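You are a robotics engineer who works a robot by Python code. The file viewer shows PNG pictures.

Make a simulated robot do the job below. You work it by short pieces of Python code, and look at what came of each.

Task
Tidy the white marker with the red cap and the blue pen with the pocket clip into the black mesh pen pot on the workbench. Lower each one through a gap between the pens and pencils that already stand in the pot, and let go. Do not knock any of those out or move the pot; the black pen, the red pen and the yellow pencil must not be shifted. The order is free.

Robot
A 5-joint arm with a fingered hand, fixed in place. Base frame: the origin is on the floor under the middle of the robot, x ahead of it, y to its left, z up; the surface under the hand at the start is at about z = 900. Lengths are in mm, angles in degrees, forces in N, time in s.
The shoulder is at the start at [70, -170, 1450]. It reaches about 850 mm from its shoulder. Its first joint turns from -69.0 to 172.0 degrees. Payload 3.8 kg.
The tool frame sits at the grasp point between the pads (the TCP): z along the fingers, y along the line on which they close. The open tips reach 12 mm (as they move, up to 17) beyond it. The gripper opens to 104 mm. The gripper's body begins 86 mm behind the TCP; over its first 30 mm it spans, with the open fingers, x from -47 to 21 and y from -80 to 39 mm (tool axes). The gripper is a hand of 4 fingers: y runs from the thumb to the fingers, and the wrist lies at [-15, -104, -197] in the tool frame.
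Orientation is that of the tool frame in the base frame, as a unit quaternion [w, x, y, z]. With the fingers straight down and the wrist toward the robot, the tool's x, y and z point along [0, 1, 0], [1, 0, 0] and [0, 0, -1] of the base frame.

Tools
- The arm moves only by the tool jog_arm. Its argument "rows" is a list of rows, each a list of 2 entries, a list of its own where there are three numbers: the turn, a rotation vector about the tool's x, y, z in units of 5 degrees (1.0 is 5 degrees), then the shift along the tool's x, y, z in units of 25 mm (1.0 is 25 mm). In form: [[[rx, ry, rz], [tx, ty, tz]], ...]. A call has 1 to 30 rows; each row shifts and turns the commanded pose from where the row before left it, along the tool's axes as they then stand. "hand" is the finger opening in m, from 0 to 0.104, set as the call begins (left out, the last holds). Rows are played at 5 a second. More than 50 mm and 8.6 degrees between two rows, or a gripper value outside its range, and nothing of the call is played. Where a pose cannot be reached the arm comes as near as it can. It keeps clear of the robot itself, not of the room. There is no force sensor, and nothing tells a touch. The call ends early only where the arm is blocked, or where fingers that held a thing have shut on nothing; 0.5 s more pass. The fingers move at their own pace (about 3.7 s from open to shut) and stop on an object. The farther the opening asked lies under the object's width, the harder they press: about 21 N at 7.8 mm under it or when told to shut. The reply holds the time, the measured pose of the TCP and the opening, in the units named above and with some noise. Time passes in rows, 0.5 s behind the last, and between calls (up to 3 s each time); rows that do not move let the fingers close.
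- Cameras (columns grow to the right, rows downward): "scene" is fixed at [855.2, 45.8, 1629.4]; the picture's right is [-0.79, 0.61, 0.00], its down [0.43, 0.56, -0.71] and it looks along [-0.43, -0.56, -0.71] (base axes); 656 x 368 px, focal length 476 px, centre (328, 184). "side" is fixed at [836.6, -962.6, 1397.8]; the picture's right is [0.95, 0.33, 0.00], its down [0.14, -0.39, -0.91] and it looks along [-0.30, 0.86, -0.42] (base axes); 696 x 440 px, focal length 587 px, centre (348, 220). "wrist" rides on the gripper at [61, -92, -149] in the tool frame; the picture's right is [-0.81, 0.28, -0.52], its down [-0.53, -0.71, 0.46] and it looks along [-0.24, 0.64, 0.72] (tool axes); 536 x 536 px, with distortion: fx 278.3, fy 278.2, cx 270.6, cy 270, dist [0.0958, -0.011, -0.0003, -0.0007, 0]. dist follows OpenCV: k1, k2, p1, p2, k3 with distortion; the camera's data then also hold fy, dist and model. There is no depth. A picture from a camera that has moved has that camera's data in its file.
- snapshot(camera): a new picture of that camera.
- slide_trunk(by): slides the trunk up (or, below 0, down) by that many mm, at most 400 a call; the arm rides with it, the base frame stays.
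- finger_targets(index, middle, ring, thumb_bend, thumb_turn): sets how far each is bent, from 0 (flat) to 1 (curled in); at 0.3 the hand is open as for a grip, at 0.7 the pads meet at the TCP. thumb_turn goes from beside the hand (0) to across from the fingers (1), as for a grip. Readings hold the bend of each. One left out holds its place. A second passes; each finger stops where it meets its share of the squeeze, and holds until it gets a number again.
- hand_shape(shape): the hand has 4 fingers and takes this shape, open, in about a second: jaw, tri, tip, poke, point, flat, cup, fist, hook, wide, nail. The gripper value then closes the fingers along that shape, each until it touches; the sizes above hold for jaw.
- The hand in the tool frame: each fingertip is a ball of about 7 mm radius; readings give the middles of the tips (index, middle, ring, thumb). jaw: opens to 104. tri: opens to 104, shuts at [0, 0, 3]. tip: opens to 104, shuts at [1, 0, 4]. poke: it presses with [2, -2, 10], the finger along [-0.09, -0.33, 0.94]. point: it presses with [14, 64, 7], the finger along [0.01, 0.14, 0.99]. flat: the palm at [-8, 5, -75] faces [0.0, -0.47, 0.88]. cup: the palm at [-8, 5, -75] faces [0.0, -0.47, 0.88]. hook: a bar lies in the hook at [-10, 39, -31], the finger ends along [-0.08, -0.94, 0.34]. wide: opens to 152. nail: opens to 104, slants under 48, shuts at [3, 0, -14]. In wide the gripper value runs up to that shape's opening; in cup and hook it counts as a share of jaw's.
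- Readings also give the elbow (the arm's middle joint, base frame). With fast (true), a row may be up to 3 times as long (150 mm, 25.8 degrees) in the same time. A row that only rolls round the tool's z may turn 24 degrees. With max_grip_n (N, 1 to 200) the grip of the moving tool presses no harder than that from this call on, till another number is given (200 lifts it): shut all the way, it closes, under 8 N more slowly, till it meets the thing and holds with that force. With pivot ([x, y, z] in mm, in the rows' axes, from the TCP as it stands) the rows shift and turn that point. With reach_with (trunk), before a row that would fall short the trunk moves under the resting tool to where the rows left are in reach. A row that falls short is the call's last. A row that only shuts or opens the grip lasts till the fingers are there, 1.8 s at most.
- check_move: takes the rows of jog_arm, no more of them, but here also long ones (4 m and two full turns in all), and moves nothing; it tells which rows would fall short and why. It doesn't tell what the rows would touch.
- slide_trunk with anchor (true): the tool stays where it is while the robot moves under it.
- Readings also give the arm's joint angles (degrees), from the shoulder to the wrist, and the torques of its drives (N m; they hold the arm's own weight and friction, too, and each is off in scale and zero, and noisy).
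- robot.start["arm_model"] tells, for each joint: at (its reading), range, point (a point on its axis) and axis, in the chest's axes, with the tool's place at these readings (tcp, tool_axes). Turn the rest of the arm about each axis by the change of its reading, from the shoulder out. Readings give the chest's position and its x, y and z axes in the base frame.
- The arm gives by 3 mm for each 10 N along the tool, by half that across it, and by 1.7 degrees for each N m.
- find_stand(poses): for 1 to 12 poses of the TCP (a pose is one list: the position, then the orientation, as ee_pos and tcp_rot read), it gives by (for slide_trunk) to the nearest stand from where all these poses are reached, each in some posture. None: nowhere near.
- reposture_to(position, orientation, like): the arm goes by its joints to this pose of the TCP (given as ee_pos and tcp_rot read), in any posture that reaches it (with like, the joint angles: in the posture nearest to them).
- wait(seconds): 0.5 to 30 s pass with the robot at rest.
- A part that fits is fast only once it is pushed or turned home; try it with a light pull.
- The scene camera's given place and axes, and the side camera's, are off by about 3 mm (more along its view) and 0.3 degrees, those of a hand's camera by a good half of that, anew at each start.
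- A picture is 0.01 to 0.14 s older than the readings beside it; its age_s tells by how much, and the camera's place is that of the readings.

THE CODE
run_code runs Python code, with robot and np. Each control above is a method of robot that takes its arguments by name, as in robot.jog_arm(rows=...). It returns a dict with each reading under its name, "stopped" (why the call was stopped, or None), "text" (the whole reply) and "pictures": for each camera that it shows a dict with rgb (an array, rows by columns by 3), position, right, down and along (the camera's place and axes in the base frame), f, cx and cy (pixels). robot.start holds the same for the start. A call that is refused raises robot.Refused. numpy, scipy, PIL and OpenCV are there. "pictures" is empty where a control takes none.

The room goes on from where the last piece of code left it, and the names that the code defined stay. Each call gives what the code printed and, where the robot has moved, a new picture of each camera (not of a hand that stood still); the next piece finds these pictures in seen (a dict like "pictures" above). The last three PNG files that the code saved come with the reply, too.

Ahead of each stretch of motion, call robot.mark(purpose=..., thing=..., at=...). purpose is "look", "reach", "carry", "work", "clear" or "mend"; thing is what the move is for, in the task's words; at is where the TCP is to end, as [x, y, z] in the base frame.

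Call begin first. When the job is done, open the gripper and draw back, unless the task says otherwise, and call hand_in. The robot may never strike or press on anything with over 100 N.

Request:
begin()

```text
The code runs in /workdir/runs/start0.
time_s: 0.0
ee_pos: [558.0, -454.0, 1153.5]
tcp_rot: [-0.001, 0.708, 0.707, 0.0]
finger_gap: 103.8
shape: jaw
bend: [0.3, 0.3, 0.3, 0.3, 0.97]
fingertips: [[6.2, 58.7, 3.1], [-10.8, 59.8, 3.6], [-28.2, 60.0, -0.4], [-0.2, -59.5, 1.9]]
joint angles: [-53.0, 129.5, 0.0, 86.3, 0.0, 3.7, 129.5]
joint torques: [14.14, 6.17, -0.09, -4.19, 0.03, -0.46, -0.08]
elbow: [261.8, -432.5, 1556.5]
trunk travel left (down, up): [-902.0, 38.0]
chest position: [0.5, -0.1, 1449.5]
chest axes: [[1.0, 0.0, -0.0001], [0.0, 1.0, 0.0003], [0.0001, -0.0003, 1.0]]
at 0 s; pictures: scene, wrist, side
```

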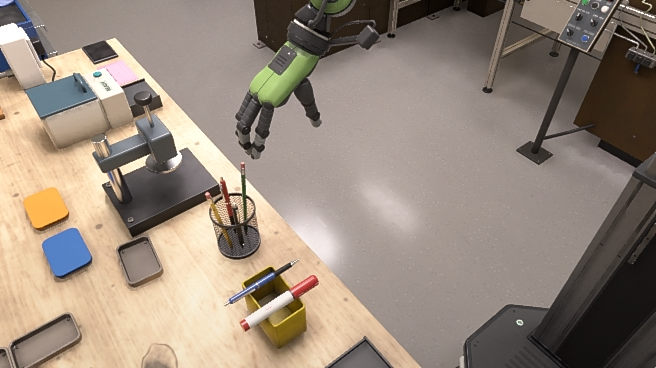

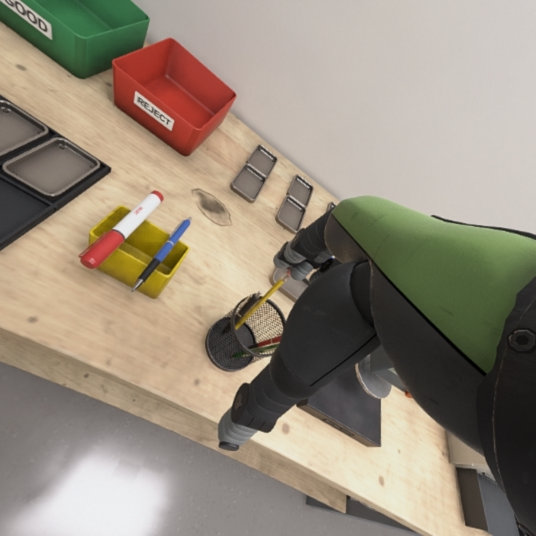

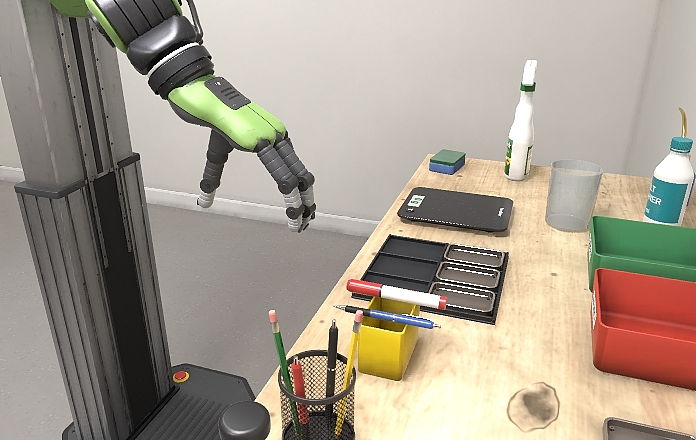

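```python
import numpy as np, cv2, json
from PIL import Image
s=robot.start
for k,v in s.items():
    if k!='pictures': print(k, v)
P=s['pictures']
for c in P:
    print(c,{k:v for k,v in P[c].items() if k!='rgb'})
def crop(pic,x0,y0,x1,y1,k,name,grid=True):
    im=pic['rgb'][y0:y1,x0:x1]
    im=cv2.resize(im,None,fx=k,fy=k,interpolation=cv2.INTER_CUBIC)
    im=np.ascontiguousarray(im)
    if grid:
        for x in range((x0//10+1)*10,x1,10):
            X=int((x-x0+0.5)*k)
            cv2.line(im,(X,0),(X,8),(255,0,0),1)
            if x%20==0: cv2.putText(im,str(x),(X-12,20),0,0.4,(255,0,0),1)
        for y in range((y0//10+1)*10,y1,10):
            Y=int((y-y0+0.5)*k)
            cv2.line(im,(0,Y),(8,Y),(255,0,0),1)
            if y%20==0: cv2.putText(im,str(y),(10,Y+4),0,0.4,(255,0,0),1)
    Image.fromarray(im).save(name)
    return im
crop(P['scene'],190,150,340,360,5,'a.png')
crop(P['side'],255,265,460,440,5,'b.png')
crop(P['wrist'],65,175,315,385,4,'c.png');
```

```text
stopped None
text time_s: 0.0
ee_pos: [558.0, -454.0, 1153.5]
tcp_rot: [-0.001, 0.708, 0.707, 0.0]
finger_gap: 103.8
shape: jaw
bend: [0.3, 0.3, 0.3, 0.3, 0.97]
fingertips: [[6.2, 58.7, 3.1], [-10.8, 59.8, 3.6], [-28.2, 60.0, -0.4], [-0.2, -59.5, 1.9]]
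joint angles: [-53.0, 129.5, 0.0, 86.3, 0.0, 3.7, 129.5]
joint torques: [14.14, 6.17, -0.09, -4.19, 0.03, -0.46, -0.08]
elbow: [261.8, -432.5, 1556.5]
trunk travel left (down, up): [-902.0, 38.0]
chest position: [0.5, -0.1, 1449.5]
chest axes: [[1.0, 0.0, -0.0001], [0.0, 1.0, 0.0003], [0.0001, -0.0003, 1.0]]
time_s 0.0
ee_pos [558.0, -454.0, 1153.5]
tcp_rot [-0.001, 0.708, 0.707, 0.0]
finger_gap 103.8
shape jaw
bend [0.3, 0.3, 0.3, 0.3, 0.97]
fingertips [[6.2, 58.7, 3.1], [-10.8, 59.8, 3.6], [-28.2, 60.0, -0.4], [-0.2, -59.5, 1.9]]
joint angles [-53.0, 129.5, 0.0, 86.3, 0.0, 3.7, 129.5]
joint torques [14.14, 6.17, -0.09, -4.19, 0.03, -0.46, -0.08]
elbow [261.8, -432.5, 1556.5]
trunk travel left (down, up) [-902.0, 38.0]
chest position [0.5, -0.1, 1449.5]
chest axes [[1.0, 0.0, -0.0001], [0.0, 1.0, 0.0003], [0.0001, -0.0003, 1.0]]
arm_model {'at': [-52.98, 129.49, 0.0, 86.3, 0.0, 3.72, 129.47], 'range': [[-66.0, 170.0], [-23.0, 147.0], [0.0, 0.0], [2.0, 144.0], [0.0, 0.0], [-115.0, 115.0], [-172.0, 172.0]], 'point': [[69.9, -100.0, 0.1], [69.9, -169.2, 0.1], [121.6, -247.8, 39.1], [260.1, -431.2, 106.5], [331.5, -458.6, 49.4], [453.6, -468.2, -99.4], [486.7, -468.2, -143.3]], 'axis': [[0.0, -1.0, 0.0003], [-0.6022, 0.0002, 0.7983], [0.0, 0.0, 0.0], [0.6161, 0.636, 0.4646], [0.0, 0.0, 0.0], [0.6161, 0.636, 0.4646], [0.6021, 0.0, -0.7985]], 'slides': [False, False, False, False, False, False, False], 'tcp': [558.1, -453.2, -296.6], 'tool_axes': [[-0.0003, 1.0, -0.0002], [1.0, 0.0003, 0.0003], [0.0003, -0.0002, -1.0]]}
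scene {'position': array([ 855.2,   45.8, 1629.4]), 'right': array([-0.7907,  0.6122,  0.    ]), 'down': array([ 0.4337,  0.5601, -0.7058]), 'along': array([-0.4322, -0.5581, -0.7084]), 'f': 476.3, 'cx': 328.0, 'cy': 184.0, 'age_s': 0.043}
wrist {'position': array([ 466.6, -392.2, 1302.3]), 'right': array([ 0.2764, -0.8102,  0.5169]), 'down': array([-0.7134, -0.5334, -0.4545]), 'along': array([ 0.6439, -0.2432, -0.7255]), 'f': 278.3, 'cx': 270.6, 'cy': 270.0, 'fy': 278.2, 'dist': array([ 0.0958, -0.011 , -0.0003, -0.0007,  0.    ]), 'model': 'radial', 'age_s': 0.03}
side {'position': array([ 836.6, -962.6, 1397.8]), 'right': array([0.9457, 0.3251, 0.    ]), 'down': array([ 0.1357, -0.3948, -0.9087]), 'along': array([-0.2954,  0.8593, -0.4175]), 'f': 586.9, 'cx': 348.0, 'cy': 220.0, 'age_s': 0.05}
at 0 s; pictures: a.png, b.png, c.png
```

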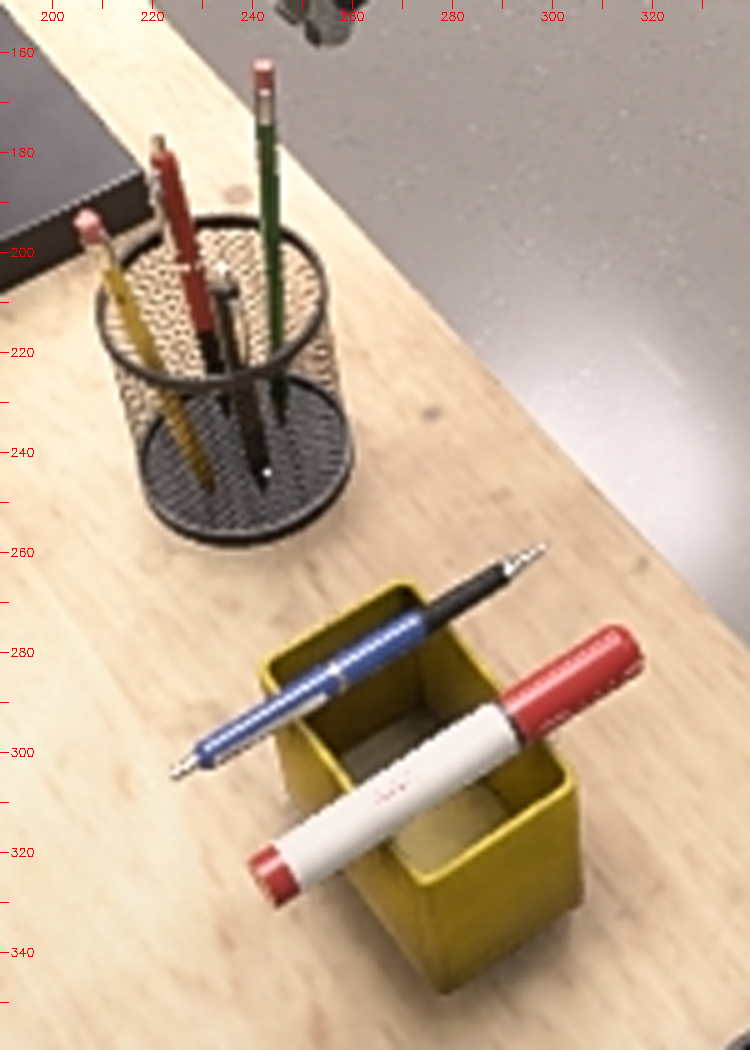

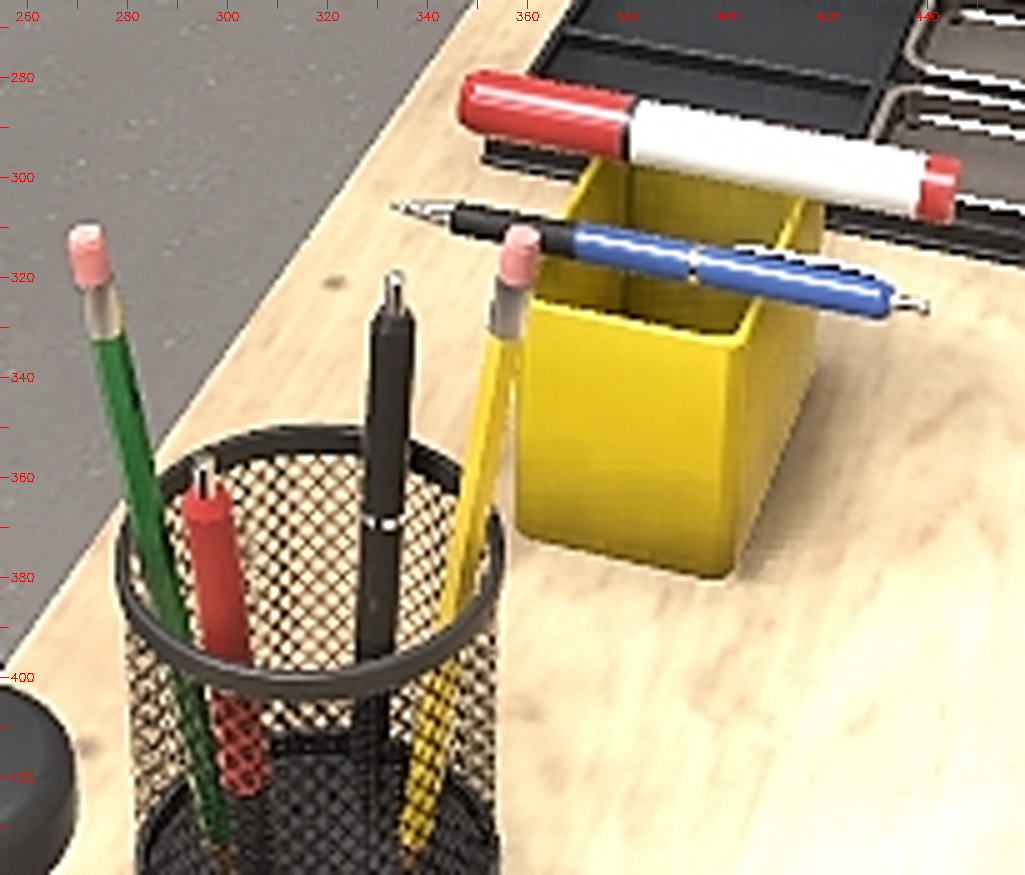

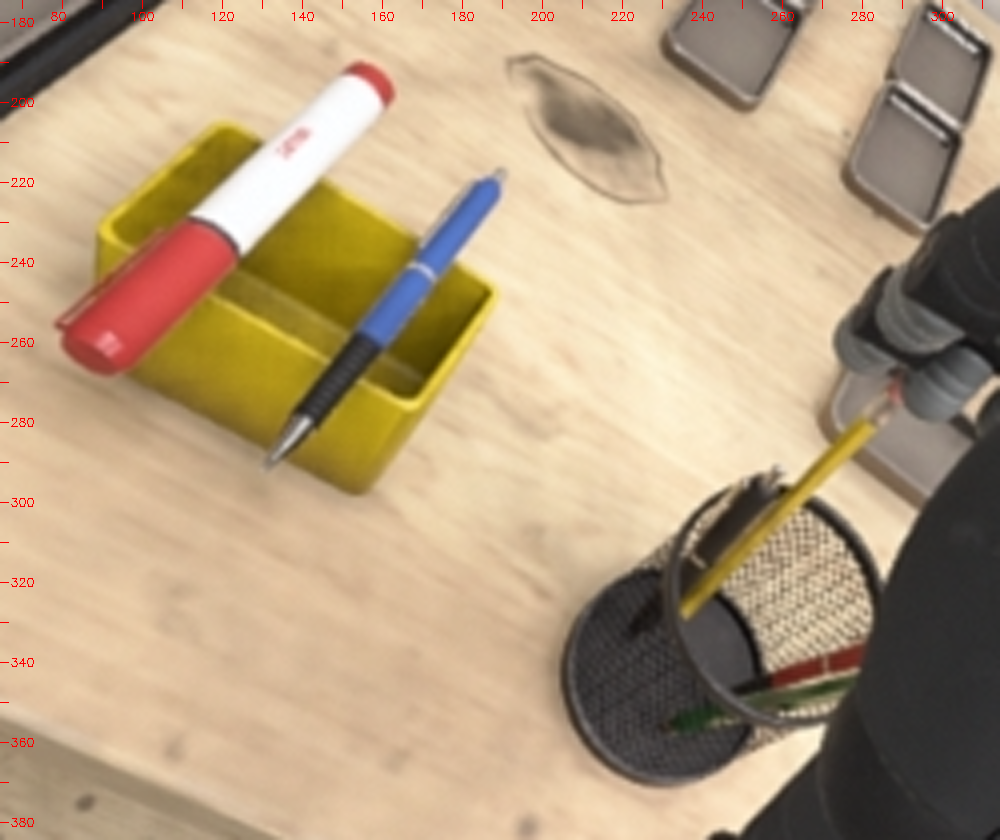

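```python
from scipy.spatial.transform import Rotation as Rot
from scipy.optimize import least_squares
np.set_printoptions(precision=2,suppress=True,linewidth=160)
def proj(pic,X):
    X=np.atleast_2d(np.array(X,float))-pic['position']
    x=X@pic['right'];y=X@pic['down'];z=X@pic['along']
    x=x/z;y=y/z
    if 'dist' in pic:
        k1,k2,p1,p2,k3=pic['dist'];r2=x*x+y*y
        d=1+k1*r2+k2*r2**2+k3*r2**3
        x,y=x*d+2*p1*x*y+p2*(r2+2*x*x),y*d+p1*(r2+2*y*y)+2*p2*x*y
    return np.stack([pic['cx']+pic['f']*x,pic['cy']+pic.get('fy',pic['f'])*y],1)
def ray(pic,uv):
    K=np.array([[pic['f'],0,pic['cx']],[0,pic.get('fy',pic['f']),pic['cy']],[0,0,1]])
    p=cv2.undistortPoints(np.array([[uv]],float),K,np.array(pic.get('dist',np.zeros(5)),float))[0,0]
    d=p[0]*pic['right']+p[1]*pic['down']+pic['along']
    return np.array(pic['position']),d/np.linalg.norm(d)
def tri(obs):
    A=np.zeros((3,3));b=np.zeros(3)
    for pic,uv in obs:
        o,d=ray(pic,uv);M=np.eye(3)-np.outer(d,d);A+=M;b+=M@o
    X=np.linalg.solve(A,b)
    return X,[np.round(proj(p,X)[0]-uv,1) for p,uv in obs]
def onz(pic,uv,z):
    o,d=ray(pic,uv);return o+d*(z-o[2])/d[2]
A=lambda X,Y:(P['scene'],np.array([190+X/5,150+Y/5]))
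B=lambda X,Y:(P['side'],np.array([255+X/5,265+Y/5]))
C=lambda X,Y:(P['wrist'],np.array([65+X/4,175+Y/4]))
pts={
'pen_tip':[A(547,547),B(390,207),C(266,469)],
'pen_btn':[A(171,774),B(930,307),C(504,169)],
'pen_ring':[A(337,678),B(694,265),C(421,271)],
'pen_blk':[A(422,623),B(574,239),C(371,341)],
'mk_cap':[A(632,645),B(461,98),C(92,352)],
'mk_mid':[A(512,722),B(630,128),C(216,237)],
'mk_end':[A(265,880),B(955,192),C(374,80)],
'box1':[A(262,672),B(738,342),C(496,290)],
'box2':[A(407,579),B(522,303),C(412,408)],
'box3':[A(575,770),B(603,150),C(100,228)],
'box4':[A(422,884),C(222,122)],
'box2b':[B(520,535),C(362,495)],
'yel_top':[A(87,218),B(521,232),C(899,382)],
'grn_top':[A(263,64),B(86,230)],
'red_top':[A(158,138),B(204,464)],
'blk_top':[A(222,264),B(394,274),C(779,468)],
'grn_bot':[A(282,428),C(660,729)],
'blk_bot':[A(264,492),C(630,632)],
}
T={}
for k,o in pts.items():
    X,e=tri(o);T[k]=X;print(k,X,e)
```

```text
pen_tip [ 607.79 -356.75  978.92] [array([-1.9,  0.5]), array([ 0.1, -1.5]), array([-2. ,  2.3])]
pen_btn [ 748.7  -357.28  980.5 ] [array([-2.2,  0.5]), array([-0.4, -1.9]), array([-1.2,  1.8])]
pen_ring [ 690.12 -356.44  979.85] [array([-2.3,  0.2]), array([ 0.7, -2.2]), array([-2. ,  2.8])]
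pen_blk [ 658.01 -357.06  980.49] [array([-2.5,  0.3]), array([ 0.2, -1.8]), array([-2.5,  2.4])]
mk_cap [ 610.67 -306.24  984.16] [array([-2.3,  0.5]), array([ 0.6, -1.7]), array([-3. ,  3.1])]
mk_mid [ 658.31 -306.89  985.07] [array([-3.3,  0.4]), array([ 0.2, -2.1]), array([-3.4,  3. ])]
mk_end [ 745.57 -307.52  983.79] [array([-3. ,  0.7]), array([-0.4, -2.4]), array([-1.8,  2.5])]
box1 [ 706.02 -377.57  973.18] [array([-2.3, -0. ]), array([-0.1, -1.4]), array([-2. ,  1.6])]
box2 [ 650.21 -378.31  973.07] [array([-2.2,  0.6]), array([-0.5, -1.7]), array([-1.6,  1.9])]
box3 [ 647.93 -286.23  969.25] [array([-2.3,  1.9]), array([ 2.2, -5.4]), array([0., 8.])]
box4 [ 705.18 -281.47  976.94] [array([-1.3, -0.4]), array([-1.8,  0.1])]
box2b [ 652.89 -380.01  900.73] [array([ 1.1, -0.5]), array([0. , 1.1])]
yel_top [ 685.66 -492.87 1072.87] [array([-0.8,  1.3]), array([-1.2, -1.6]), array([0.6, 0.9])]
grn_top [ 603.34 -521.88 1073.31] [array([-0.8,  1. ]), array([-2. , -1.2])]
red_top [ 637.47 -544.46 1040.98] [array([-0.8,  0.9]), array([-2. , -1.1])]
blk_top [ 652.66 -475.37 1045.32] [array([-1.9,  0.7]), array([-0.5, -2.3]), array([-1.1,  2.2])]
grn_bot [ 625.95 -512.57  905.87] [array([-1.2, -0.8]), array([-1.9,  0.4])]
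blk_bot [ 649.59 -484.67  913.44] [array([-1.4, -0.8]), array([-2.1,  0.4])]
at 0 s; pictures: none, as the robot has not moved
```

```python
def snap(c,n=1):
    ims=[]
    for i in range(n):
        r=robot.snapshot(camera=c);p=r['pictures'][c];ims.append(p['rgb'].astype(float))
    p=dict(p);p['rgb']=np.clip(np.mean(ims,0)+0.5,0,255).astype(np.uint8)
    return p,r
P0={}
for c in ['scene','side','wrist']:
    P0[c],r=snap(c,3)
    print(c,r.get('time_s'),P0[c]['position'],P0[c]['along'])
print(r['text'])
crop(P0['scene'],195,152,275,265,9,'a.png')
crop(P0['side'],260,300,380,440,7,'b.png')
crop(P0['wrist'],195,260,305,380,8,'c.png');
```

```text
scene None [ 855.2   45.8 1629.4] [-0.43 -0.56 -0.71]
side None [ 836.6 -962.6 1397.8] [-0.3   0.86 -0.42]
wrist None [ 466.6 -392.2 1302.3] [ 0.64 -0.24 -0.73]
taken
at 0 s; pictures: a.png, b.png, c.png
```

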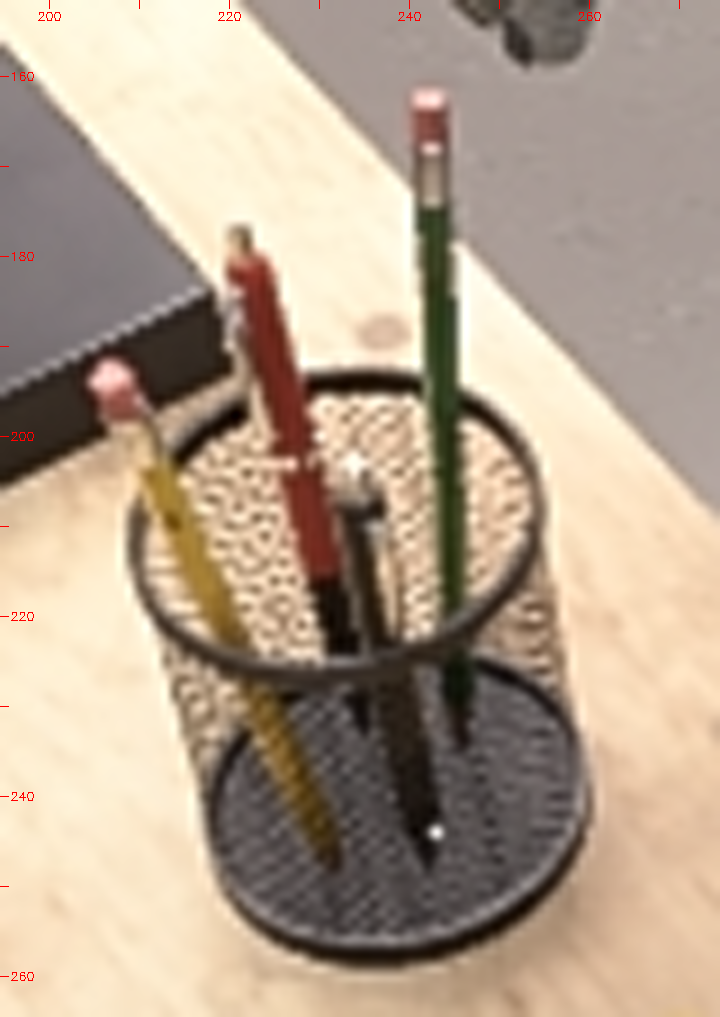

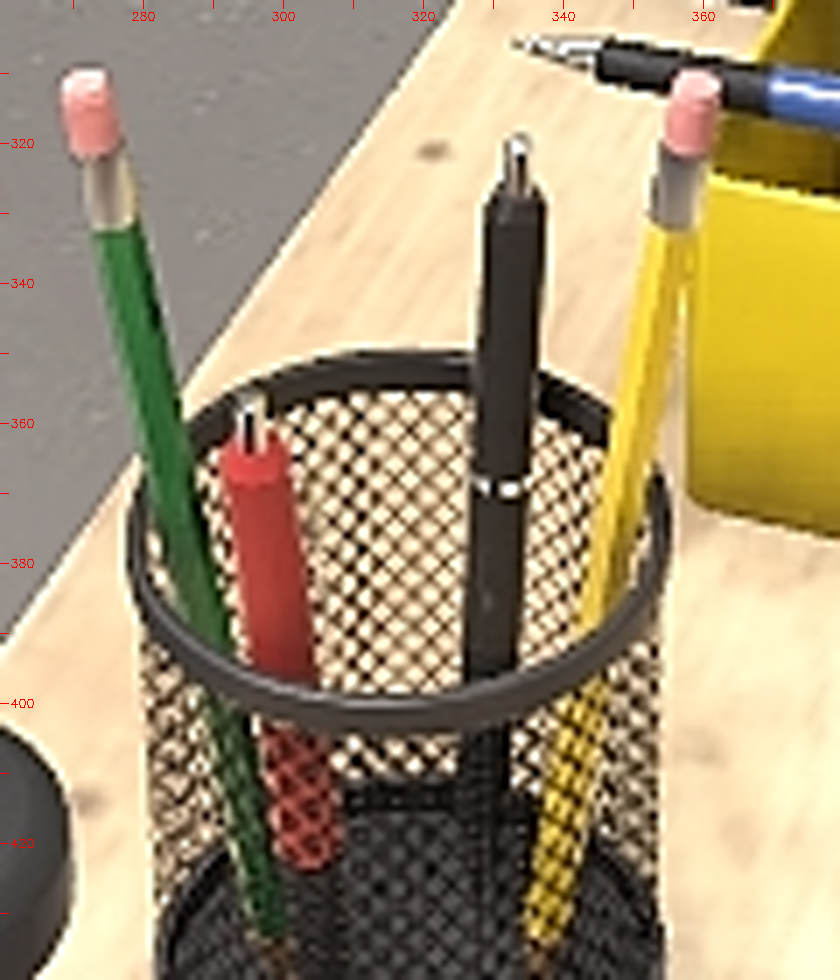

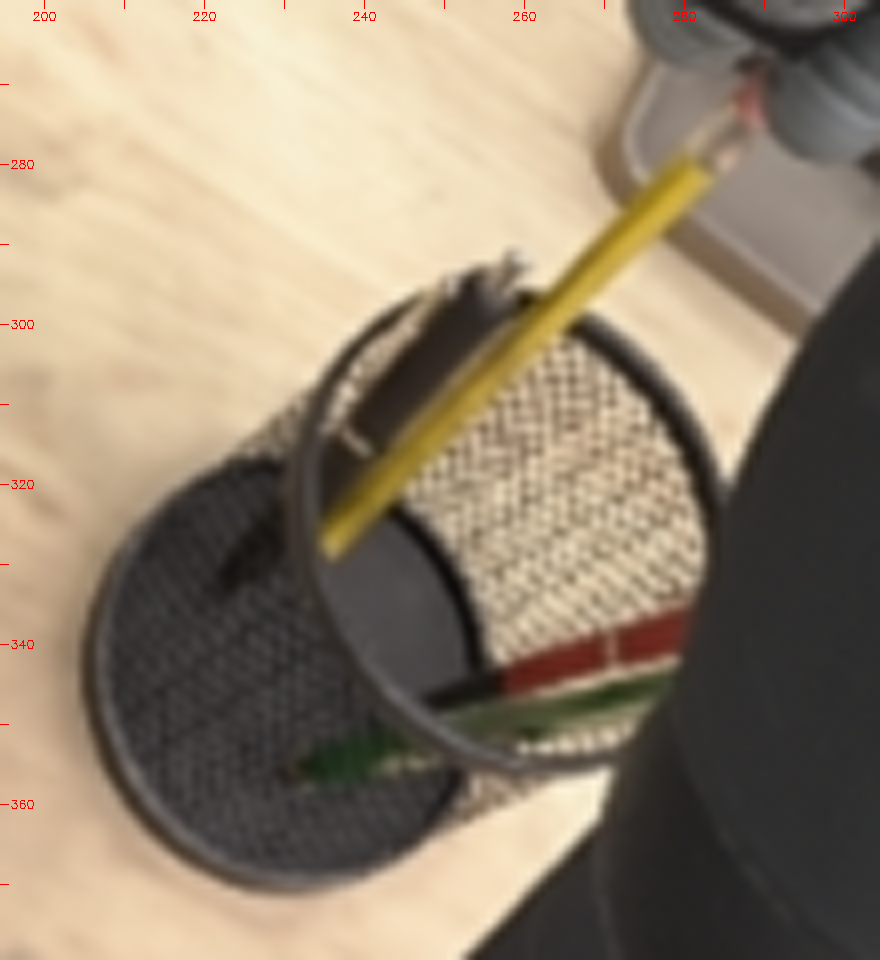

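```python
crop(P0['scene'],220,0,390,170,6,'a.png')
crop(P0['side'],130,40,330,245,5,'b.png')
crop(P0['wrist'],180,170,536,536,3,'c.png');
```

```text
at 0 s; pictures: a.png, b.png, c.png
```

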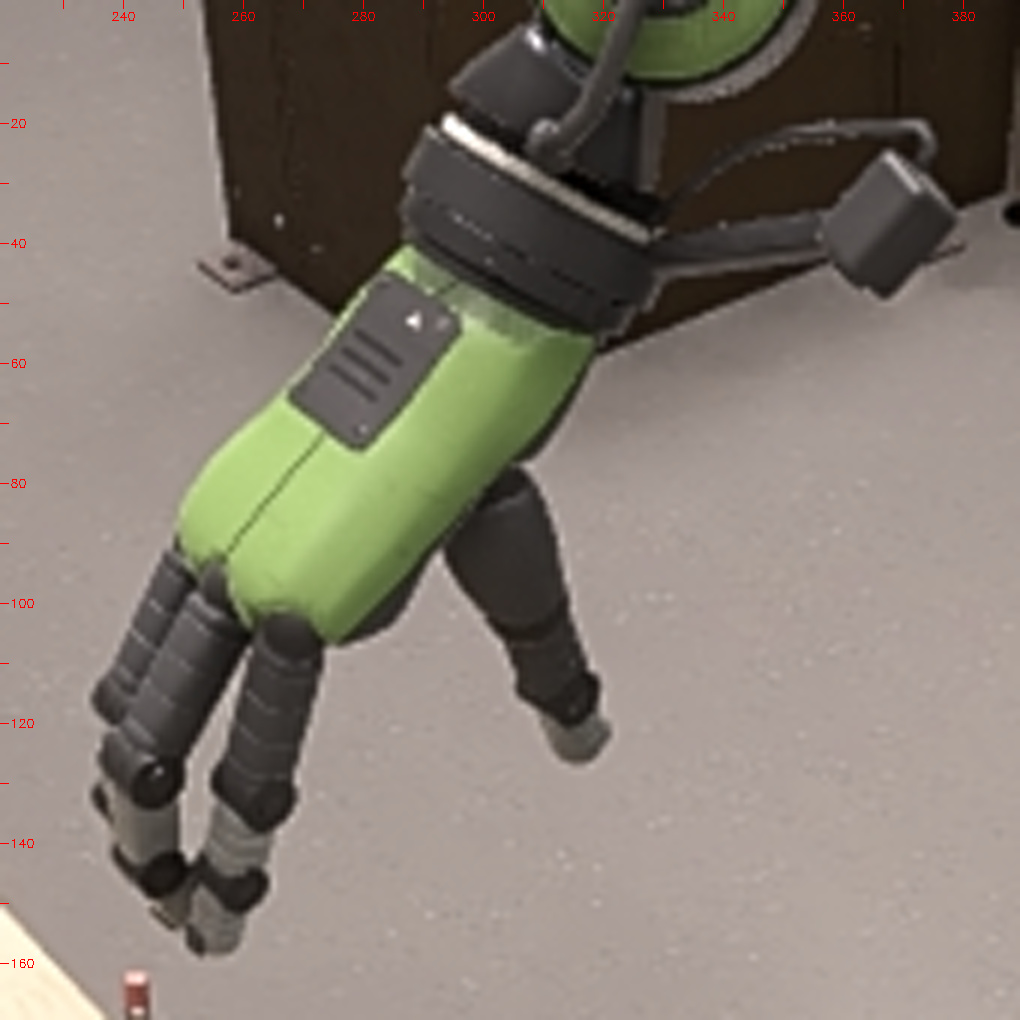

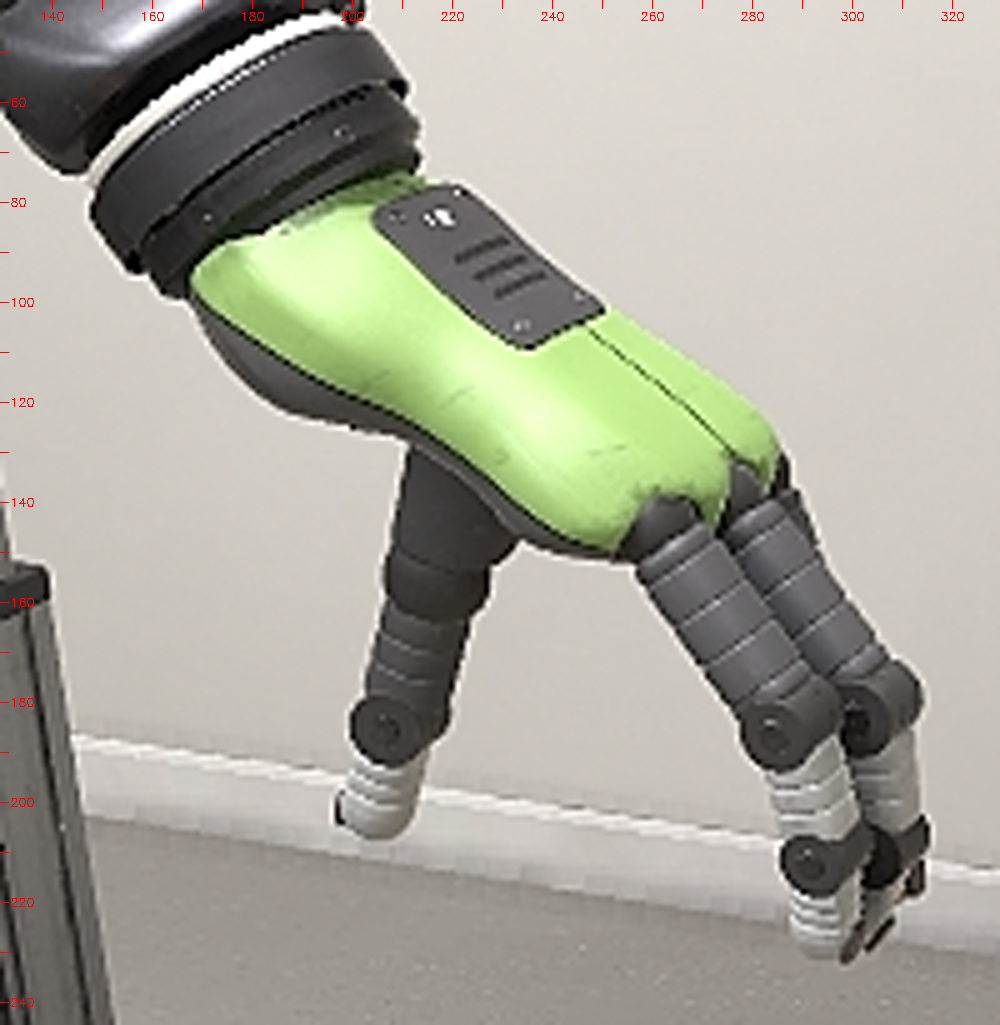

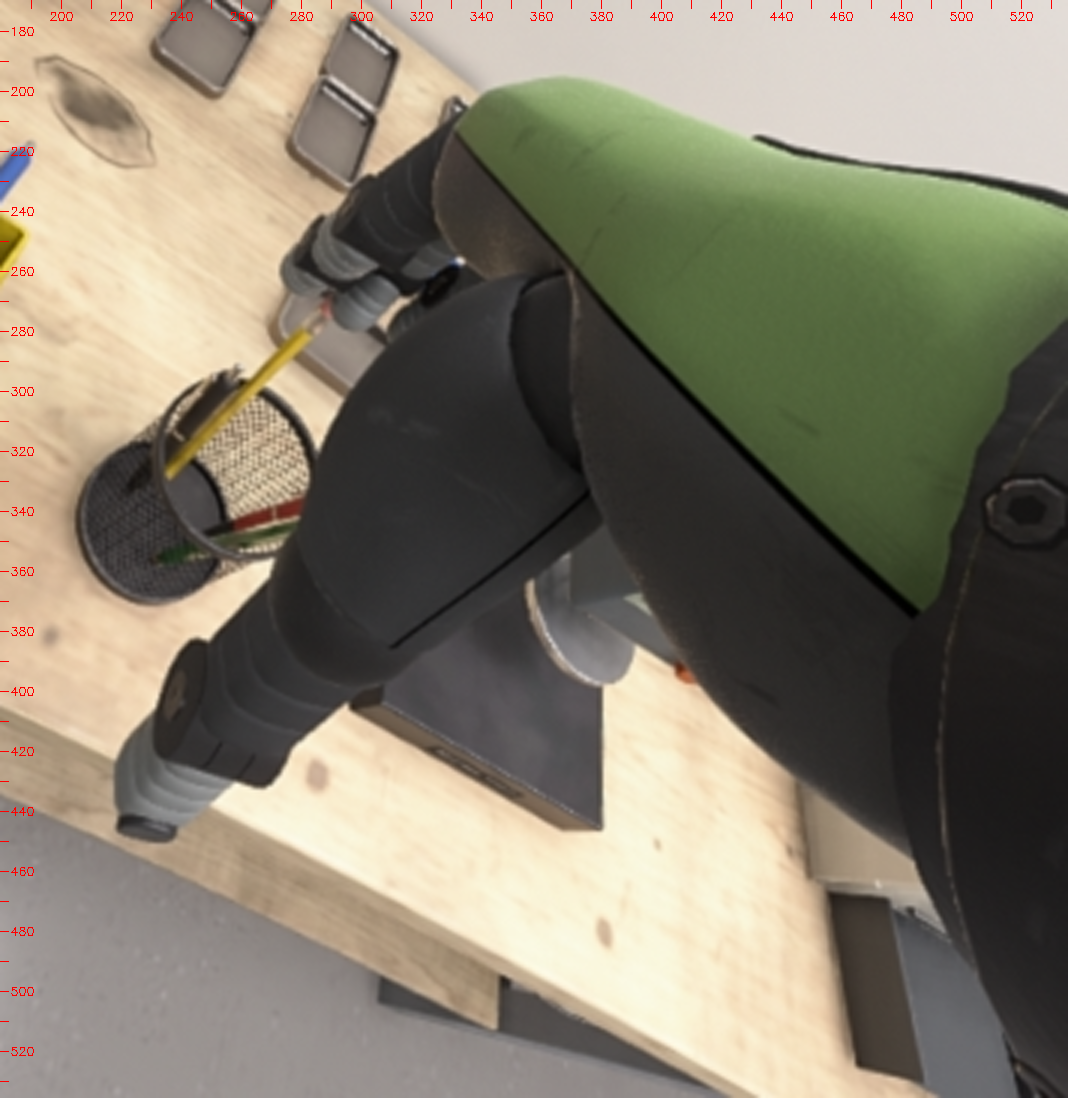

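```python
def Rq(q): return Rot.from_quat([q[1],q[2],q[3],q[0]]).as_matrix()
def qR(R):
    q=Rot.from_matrix(R).as_quat();return [float(q[3]),float(q[0]),float(q[1]),float(q[2])]
def tips(r): return np.array(r['ee_pos'])+np.array(r['fingertips'])@Rq(r['tcp_rot']).T
def overlay(pic,box,k,name,balls=(),lines=(),cam=None):
    cam=cam or pic
    x0,y0,x1,y1=box
    im=crop(pic,x0,y0,x1,y1,k,name)
    for X,rad in balls:
        uv=proj(cam,X)[0];d=(np.array(X)-cam['position'])@cam['along']
        cv2.circle(im,(int((uv[0]-x0)*k),int((uv[1]-y0)*k)),max(2,int(rad*cam['f']/d*k)),(0,255,255),1,cv2.LINE_AA)
    for L in lines:
        uv=(proj(cam,L)-[x0,y0])*k
        cv2.polylines(im,[uv.round().astype(np.int32)],False,(255,0,255),1,cv2.LINE_AA)
    Image.fromarray(im).save(name)
tp=tips(s);print(tp)
bl=[(t,7) for t in tp]
overlay(P0['scene'],(225,90,335,170),8,'a.png',bl)
overlay(P0['side'],(185,160,325,245),7,'b.png',bl)
overlay(P0['wrist'],(200,220,350,460),4,'c.png',bl)
am=s['arm_model']
ax=np.array(am['axis']);pt=np.array(am['point']);q0=np.array(am['at']);rng=np.array(am['range'])
J=[0,1,3,5,6]
def fk(q,zc=1449.5,full=False):
    R=np.eye(3);t=np.zeros(3);pp=[]
    for i in range(7):
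        pp.append(R@pt[i]+t)
        if i in J:
            Ri=Rot.from_rotvec(ax[i]/np.linalg.norm(ax[i])*np.radians(q[i]-q0[i])).as_matrix()
            t=R@(pt[i]-Ri@pt[i])+t;R=R@Ri
    c=np.array([0.5,-0.1,zc])
    p=R@np.array(am['tcp'])+t+c;Rt=R@np.array(am['tool_axes']).T
    if full: return p,Rt,np.array(pp)+c
    return p,Rt
p,R,pp=fk(q0,full=True);print(p,R,pp)
print('roll axis in tool',R.T@ax[6],'wrist in tool',R.T@(pp[5]-p))
```

```text
[[ 616.7  -447.88 1150.33]
 [ 617.78 -464.88 1149.8 ]
 [ 617.96 -482.29 1153.78]
 [ 498.5  -454.11 1151.68]]
[ 558.6 -453.3 1152.9] [[-0.  1.  0.]
 [ 1.  0. -0.]
 [-0.  0. -1.]] [[  70.4 -100.1 1449.6]
 [  70.4 -169.3 1449.6]
 [ 122.1 -247.9 1488.6]
 [ 260.6 -431.3 1556. ]
 [ 332.  -458.7 1498.9]
 [ 454.1 -468.3 1350.1]
 [ 487.2 -468.3 1306.2]]
roll axis in tool [-0.   0.6  0.8] wrist in tool [ -15.01 -104.45 -197.23]
at 0 s; pictures: a.png, b.png, c.png
```

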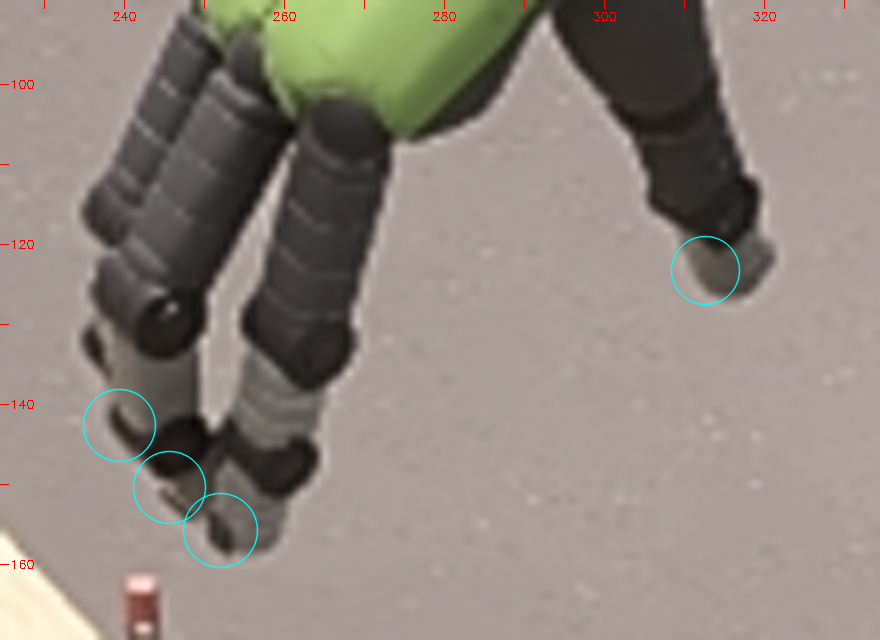

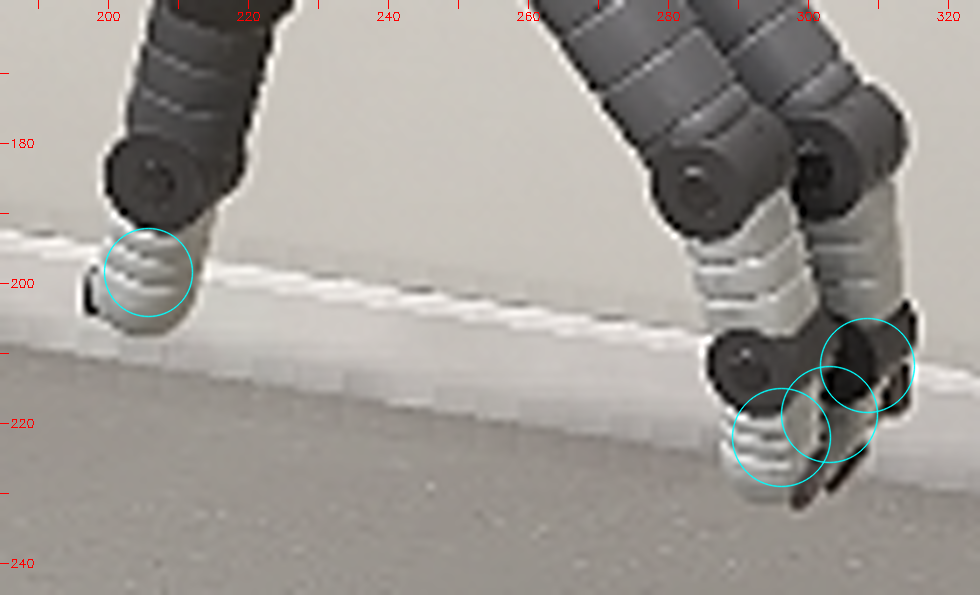

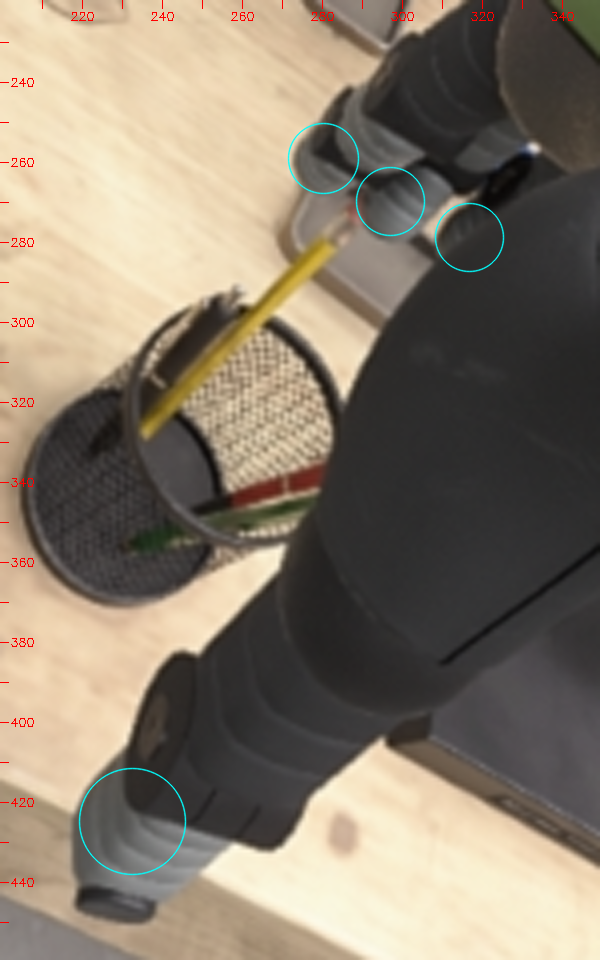

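```python
A2=lambda X,Y:(P['scene'],np.array([195+X/9,152+Y/9]))
B2=lambda X,Y:(P['side'],np.array([260+X/7,300+Y/7]))
C2=lambda X,Y:(P['wrist'],np.array([195+X/8,260+Y/8]))
A3=lambda X,Y:(P['scene'],np.array([220+X/6,Y/6]))
B3=lambda X,Y:(P['side'],np.array([130+X/5,40+Y/5]))
C3=lambda X,Y:(P['wrist'],np.array([180+X/3,170+Y/3]))
pts2={k:pts[k] for k in ['pen_tip','pen_btn','pen_ring','pen_blk','box1','box2','box4']}
pts2.update({
'yel_fer':[A2(153,460),B2(673,228),C2(693,165)],
'yel_top':[A2(110,375),B2(696,83)],
'grn_top':[A2(430,98),B2(85,80)],
'grn_fer':[A2(433,203),B2(114,224)],
'red_top':[A2(238,231),B2(248,400)],
'blk_top':[A2(351,462),B2(517,140),C2(516,258)],
'red_ring':[A2(297,460),C2(612,648)],
'red_blk':[A2(326,575),B2(308,860),C2(500,682)],
'blk_ring':[B2(500,484),C2(356,441)],
'grn_wood':[A2(458,705),B2(268,935),C2(301,768)],
'yel_wood':[A2(325,850),B2(545,935)],
'knot1':[A2(382,330),C3(317,774)],
'knot2':[A(431,412),B2(86,800),C(528,826)],
'knot3':[A(641,563),B2(432,150)],
'led':[A3(415,320),B3(440,217)],
'scr':[A3(363,428),B3(580,294)],
})
names={id(P[c]):c for c in P}
cams=['scene','side','wrist']
def adj(pic,d):
    p=dict(pic);M=np.stack([pic['right'],pic['down'],pic['along']],1)
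    M2=M@Rot.from_rotvec(np.radians(d[3:6])).as_matrix()
    p['position']=pic['position']+M@d[:3];p['right'],p['down'],p['along']=M2.T
    return p
fixed=[('scene',tp[3],(315.3,122.3),1),('scene',tp[0],(254.8,154.3),1),('side',tp[3],(205.3,200.3),1),('side',tp[2],(295,223.7),1),
('wrist',tp[0],(281,260),1.5),('wrist',tp[1],(298,271),1.5),('wrist',tp[3],(232,427),3)]
keys=list(pts2)
def res(x):
    cc={c:adj(P[c],x[6*i:6*i+6]) for i,c in enumerate(cams)}
    r=[x[0:3]/[2.5,2.5,4],x[3:6]/0.25,x[6:9]/[2.5,2.5,4],x[9:12]/0.25,x[12:15]/1.5,x[15:18]/0.17]
    for j,k in enumerate(keys):
        X=x[18+3*j:21+3*j]
        for pic,uv in pts2[k]: r.append((proj(cc[names[id(pic)]],X)[0]-uv)/0.5)
        if k.startswith('knot'): r.append([(X[2]-x[-1])/0.2])
    r.append([(x[-1]-900)/3])
    for c,X,uv,sg in fixed: r.append((proj(cc[c],X)[0]-uv)/sg)
    return np.concatenate(r)
x0=np.concatenate([np.zeros(18)]+[tri(pts2[k])[0] for k in keys]+[[900]])
so=least_squares(res,x0,loss='soft_l1')
D={c:so.x[6*i:6*i+6] for i,c in enumerate(cams)};print(D,so.x[-1],so.cost)
CC={c:adj(P0[c],D[c]) for c in cams}
def tri2(obs): return tri([(CC[names[id(p)]],uv) for p,uv in obs])
for k,o in {**pts,**pts2}.items():
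    X,e=tri2(o);T[k]=X;print(k,X,e)
# rim fit
rimobs=[A2(137,540),A2(150,495),A2(215,420),A2(370,380),A2(490,415),A2(537,505),A2(505,585),A2(430,645),A2(310,670),A2(200,645),A2(150,592),
B2(135,545),B2(160,625),B2(260,692),B2(400,712),B2(560,665),B2(650,575),B2(660,510),B2(580,410),B2(400,370),B2(220,425),
C2(303,500),C2(320,400),C2(400,308),C2(600,335),C2(690,440),C2(715,520),C2(540,763),C2(430,725),C2(340,615)]
def circ(c,r,n=180):
    a=np.linspace(0,2*np.pi,n);return np.stack([c[0]+r*np.cos(a),c[1]+r*np.sin(a),np.full(n,c[2])],1)
def rres(x):
    out=[]
    for p,uv in rimobs:
        X=onz(CC[names[id(p)]],uv,x[2]);out.append(np.hypot(*(X[:2]-x[:2]))-x[3])
    return out
sr=least_squares(rres,[640,-505,1000,40]);print(sr.x,np.array(rres(sr.x)))
rim=sr.x
for nm,o in [('yel',A2(333,872)),('blk',A2(431,870)),('grn',A2(464,750)),('red',A2(364,738))]: print(nm,onz(CC['scene'],o[1],904))
L=[circ(rim[:3],rim[3]),circ([rim[0],rim[1],so.x[-1]],rim[3]+1.5)]
overlay(P0['scene'],(195,152,275,265),8,'a.png',[],L,CC['scene'])
overlay(P0['wrist'],(195,260,305,380),7,'c.png',[],L,CC['wrist'])
```

```text
{'scene': array([-3.01,  2.  ,  0.01, -0.05, -0.14,  0.17]), 'side': array([ 0.58, -1.66, -2.63,  0.03,  0.11, -0.16]), 'wrist': array([-0.34, -0.09,  0.3 , -0.02, -0.08, -0.18])} 901.3086436278409 106.53576289988882
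pen_tip [ 610.36 -356.6   978.78] [array([ 0.1, -0.2]), array([0.2, 0.1]), array([-0.1,  0.1])]
pen_btn [ 751.57 -356.75  980.46] [array([-0.1,  0.2]), array([-0.3, -0.2]), array([0.2, 0.1])]
pen_ring [ 692.86 -356.06  979.72] [array([-0.2, -0.2]), array([ 0.9, -0.5]), array([-0.5,  1. ])]
pen_blk [ 660.68 -356.77  980.34] [array([-0.5, -0.3]), array([ 0.3, -0.1]), array([-0.8,  0.4])]
mk_cap [ 613.21 -306.05  984.05] [array([-0.2, -0.3]), array([ 0.7, -0.1]), array([-0.6,  0.8])]
mk_mid [ 660.96 -306.55  984.96] [array([-1.1, -0.1]), array([ 0.3, -0.5]), array([-1.5,  0.9])]
mk_end [ 748.41 -306.93  983.79] [array([-0.7,  0.4]), array([-0.3, -0.7]), array([-0.2,  0.8])]
box1 [ 708.82 -377.18  973.05] [array([-0.2, -0.4]), array([0. , 0.3]), array([-0.6, -0.2])]
box2 [ 652.88 -378.07  972.9 ] [array([-0.2,  0.1]), array([-0.3, -0.1]), array([-0.1, -0. ])]
box3 [ 650.55 -285.9   969.11] [array([-0. ,  1.3]), array([ 2.3, -3.8]), array([2.2, 5.9])]
box4 [ 708.58 -281.89  973.44] [array([0.5, 0.1]), array([0.7, 0. ])]
box2b [ 653.64 -378.73  900.61] [array([-0.1,  0.1]), array([ 0. , -0.1])]
yel_top [ 689.47 -494.1  1073.92] [array([-0. ,  0.1]), array([-0.2, -0. ])]
grn_top [ 607.06 -522.02 1074.04] [array([-0.1,  0.1]), array([-0.3, -0.2])]
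red_top [ 641.41 -544.31 1042.68] [array([ 0.1, -0.1]), array([0.2, 0.2])]
blk_top [ 655.63 -475.24 1044.52] [array([0.1, 0. ]), array([ 0.2, -0.1]), array([0.1, 0.2])]
grn_bot [ 629.38 -515.92  899.66] [array([-0.3, -0.2]), array([-0.5,  0.1])]
blk_bot [ 653.2  -487.44  907.75] [array([-0.4, -0.3]), array([-0.6,  0.1])]
yel_fer [ 686.1  -494.71 1048.76] [array([-0.4,  0. ]), array([-0.5, -0.1]), array([-0.3, -0. ])]
grn_fer [ 610.31 -521.16 1049.25] [array([ 0.1, -0.1]), array([0.1, 0.1])]
red_ring [ 642.77 -536.76  983.4 ] [array([0.2, 0.1]), array([ 0.2, -0. ])]
red_blk [ 643.29 -533.28  950.72] [array([0.3, 0.3]), array([ 0.5, -0.3]), array([0.5, 0.5])]
blk_ring [ 653.06 -480.53  982.31] [array([-0.9,  0.4]), array([-0. , -0.8])]
grn_wood [ 627.57 -515.57  913.94] [array([0.1, 0. ]), array([ 0.2, -0. ]), array([0.2, 0.1])]
yel_wood [ 668.81 -500.3   912.74] [array([ 0.2, -0.2]), array([0.3, 0.2])]
knot1 [ 578.38 -637.43  900.13] [array([-0.1, -0.2]), array([-0.3,  0. ])]
knot2 [ 579.58 -485.53  900.48] [array([-0.2,  0. ]), array([-0.7,  0. ]), array([-0.2, -0.4])]
knot3 [ 584.21 -348.03  947.88] [array([-2.6,  2.9]), array([-4.3, -2.4])]
led [ 533.95 -464.81 1283.34] [array([ 0., -0.]), array([0., 0.])]
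scr [ 557.15 -454.19 1268.12] [array([-0. ,  0.2]), array([-0.2, -0.2])]
[ 648.5  -508.52  994.35   39.07] [-0.41 -0.69 -0.02 -0.87  0.33  0.74  0.53  0.65 -0.46 -0.32 -0.75  0.41  0.8   0.45  0.07 -0.88 -0.25  0.36  0.2  -0.47 -0.89 -0.19 -0.    0.91  0.74  0.86
  0.43  0.19 -0.19 -1.26]
yel [ 668.47 -500.76  904.  ]
blk [ 651.96 -488.55  904.  ]
grn [ 629.88 -512.04  904.  ]
red [ 645.21 -528.18  904.  ]
at 0 s; pictures: a.png, c.png
```

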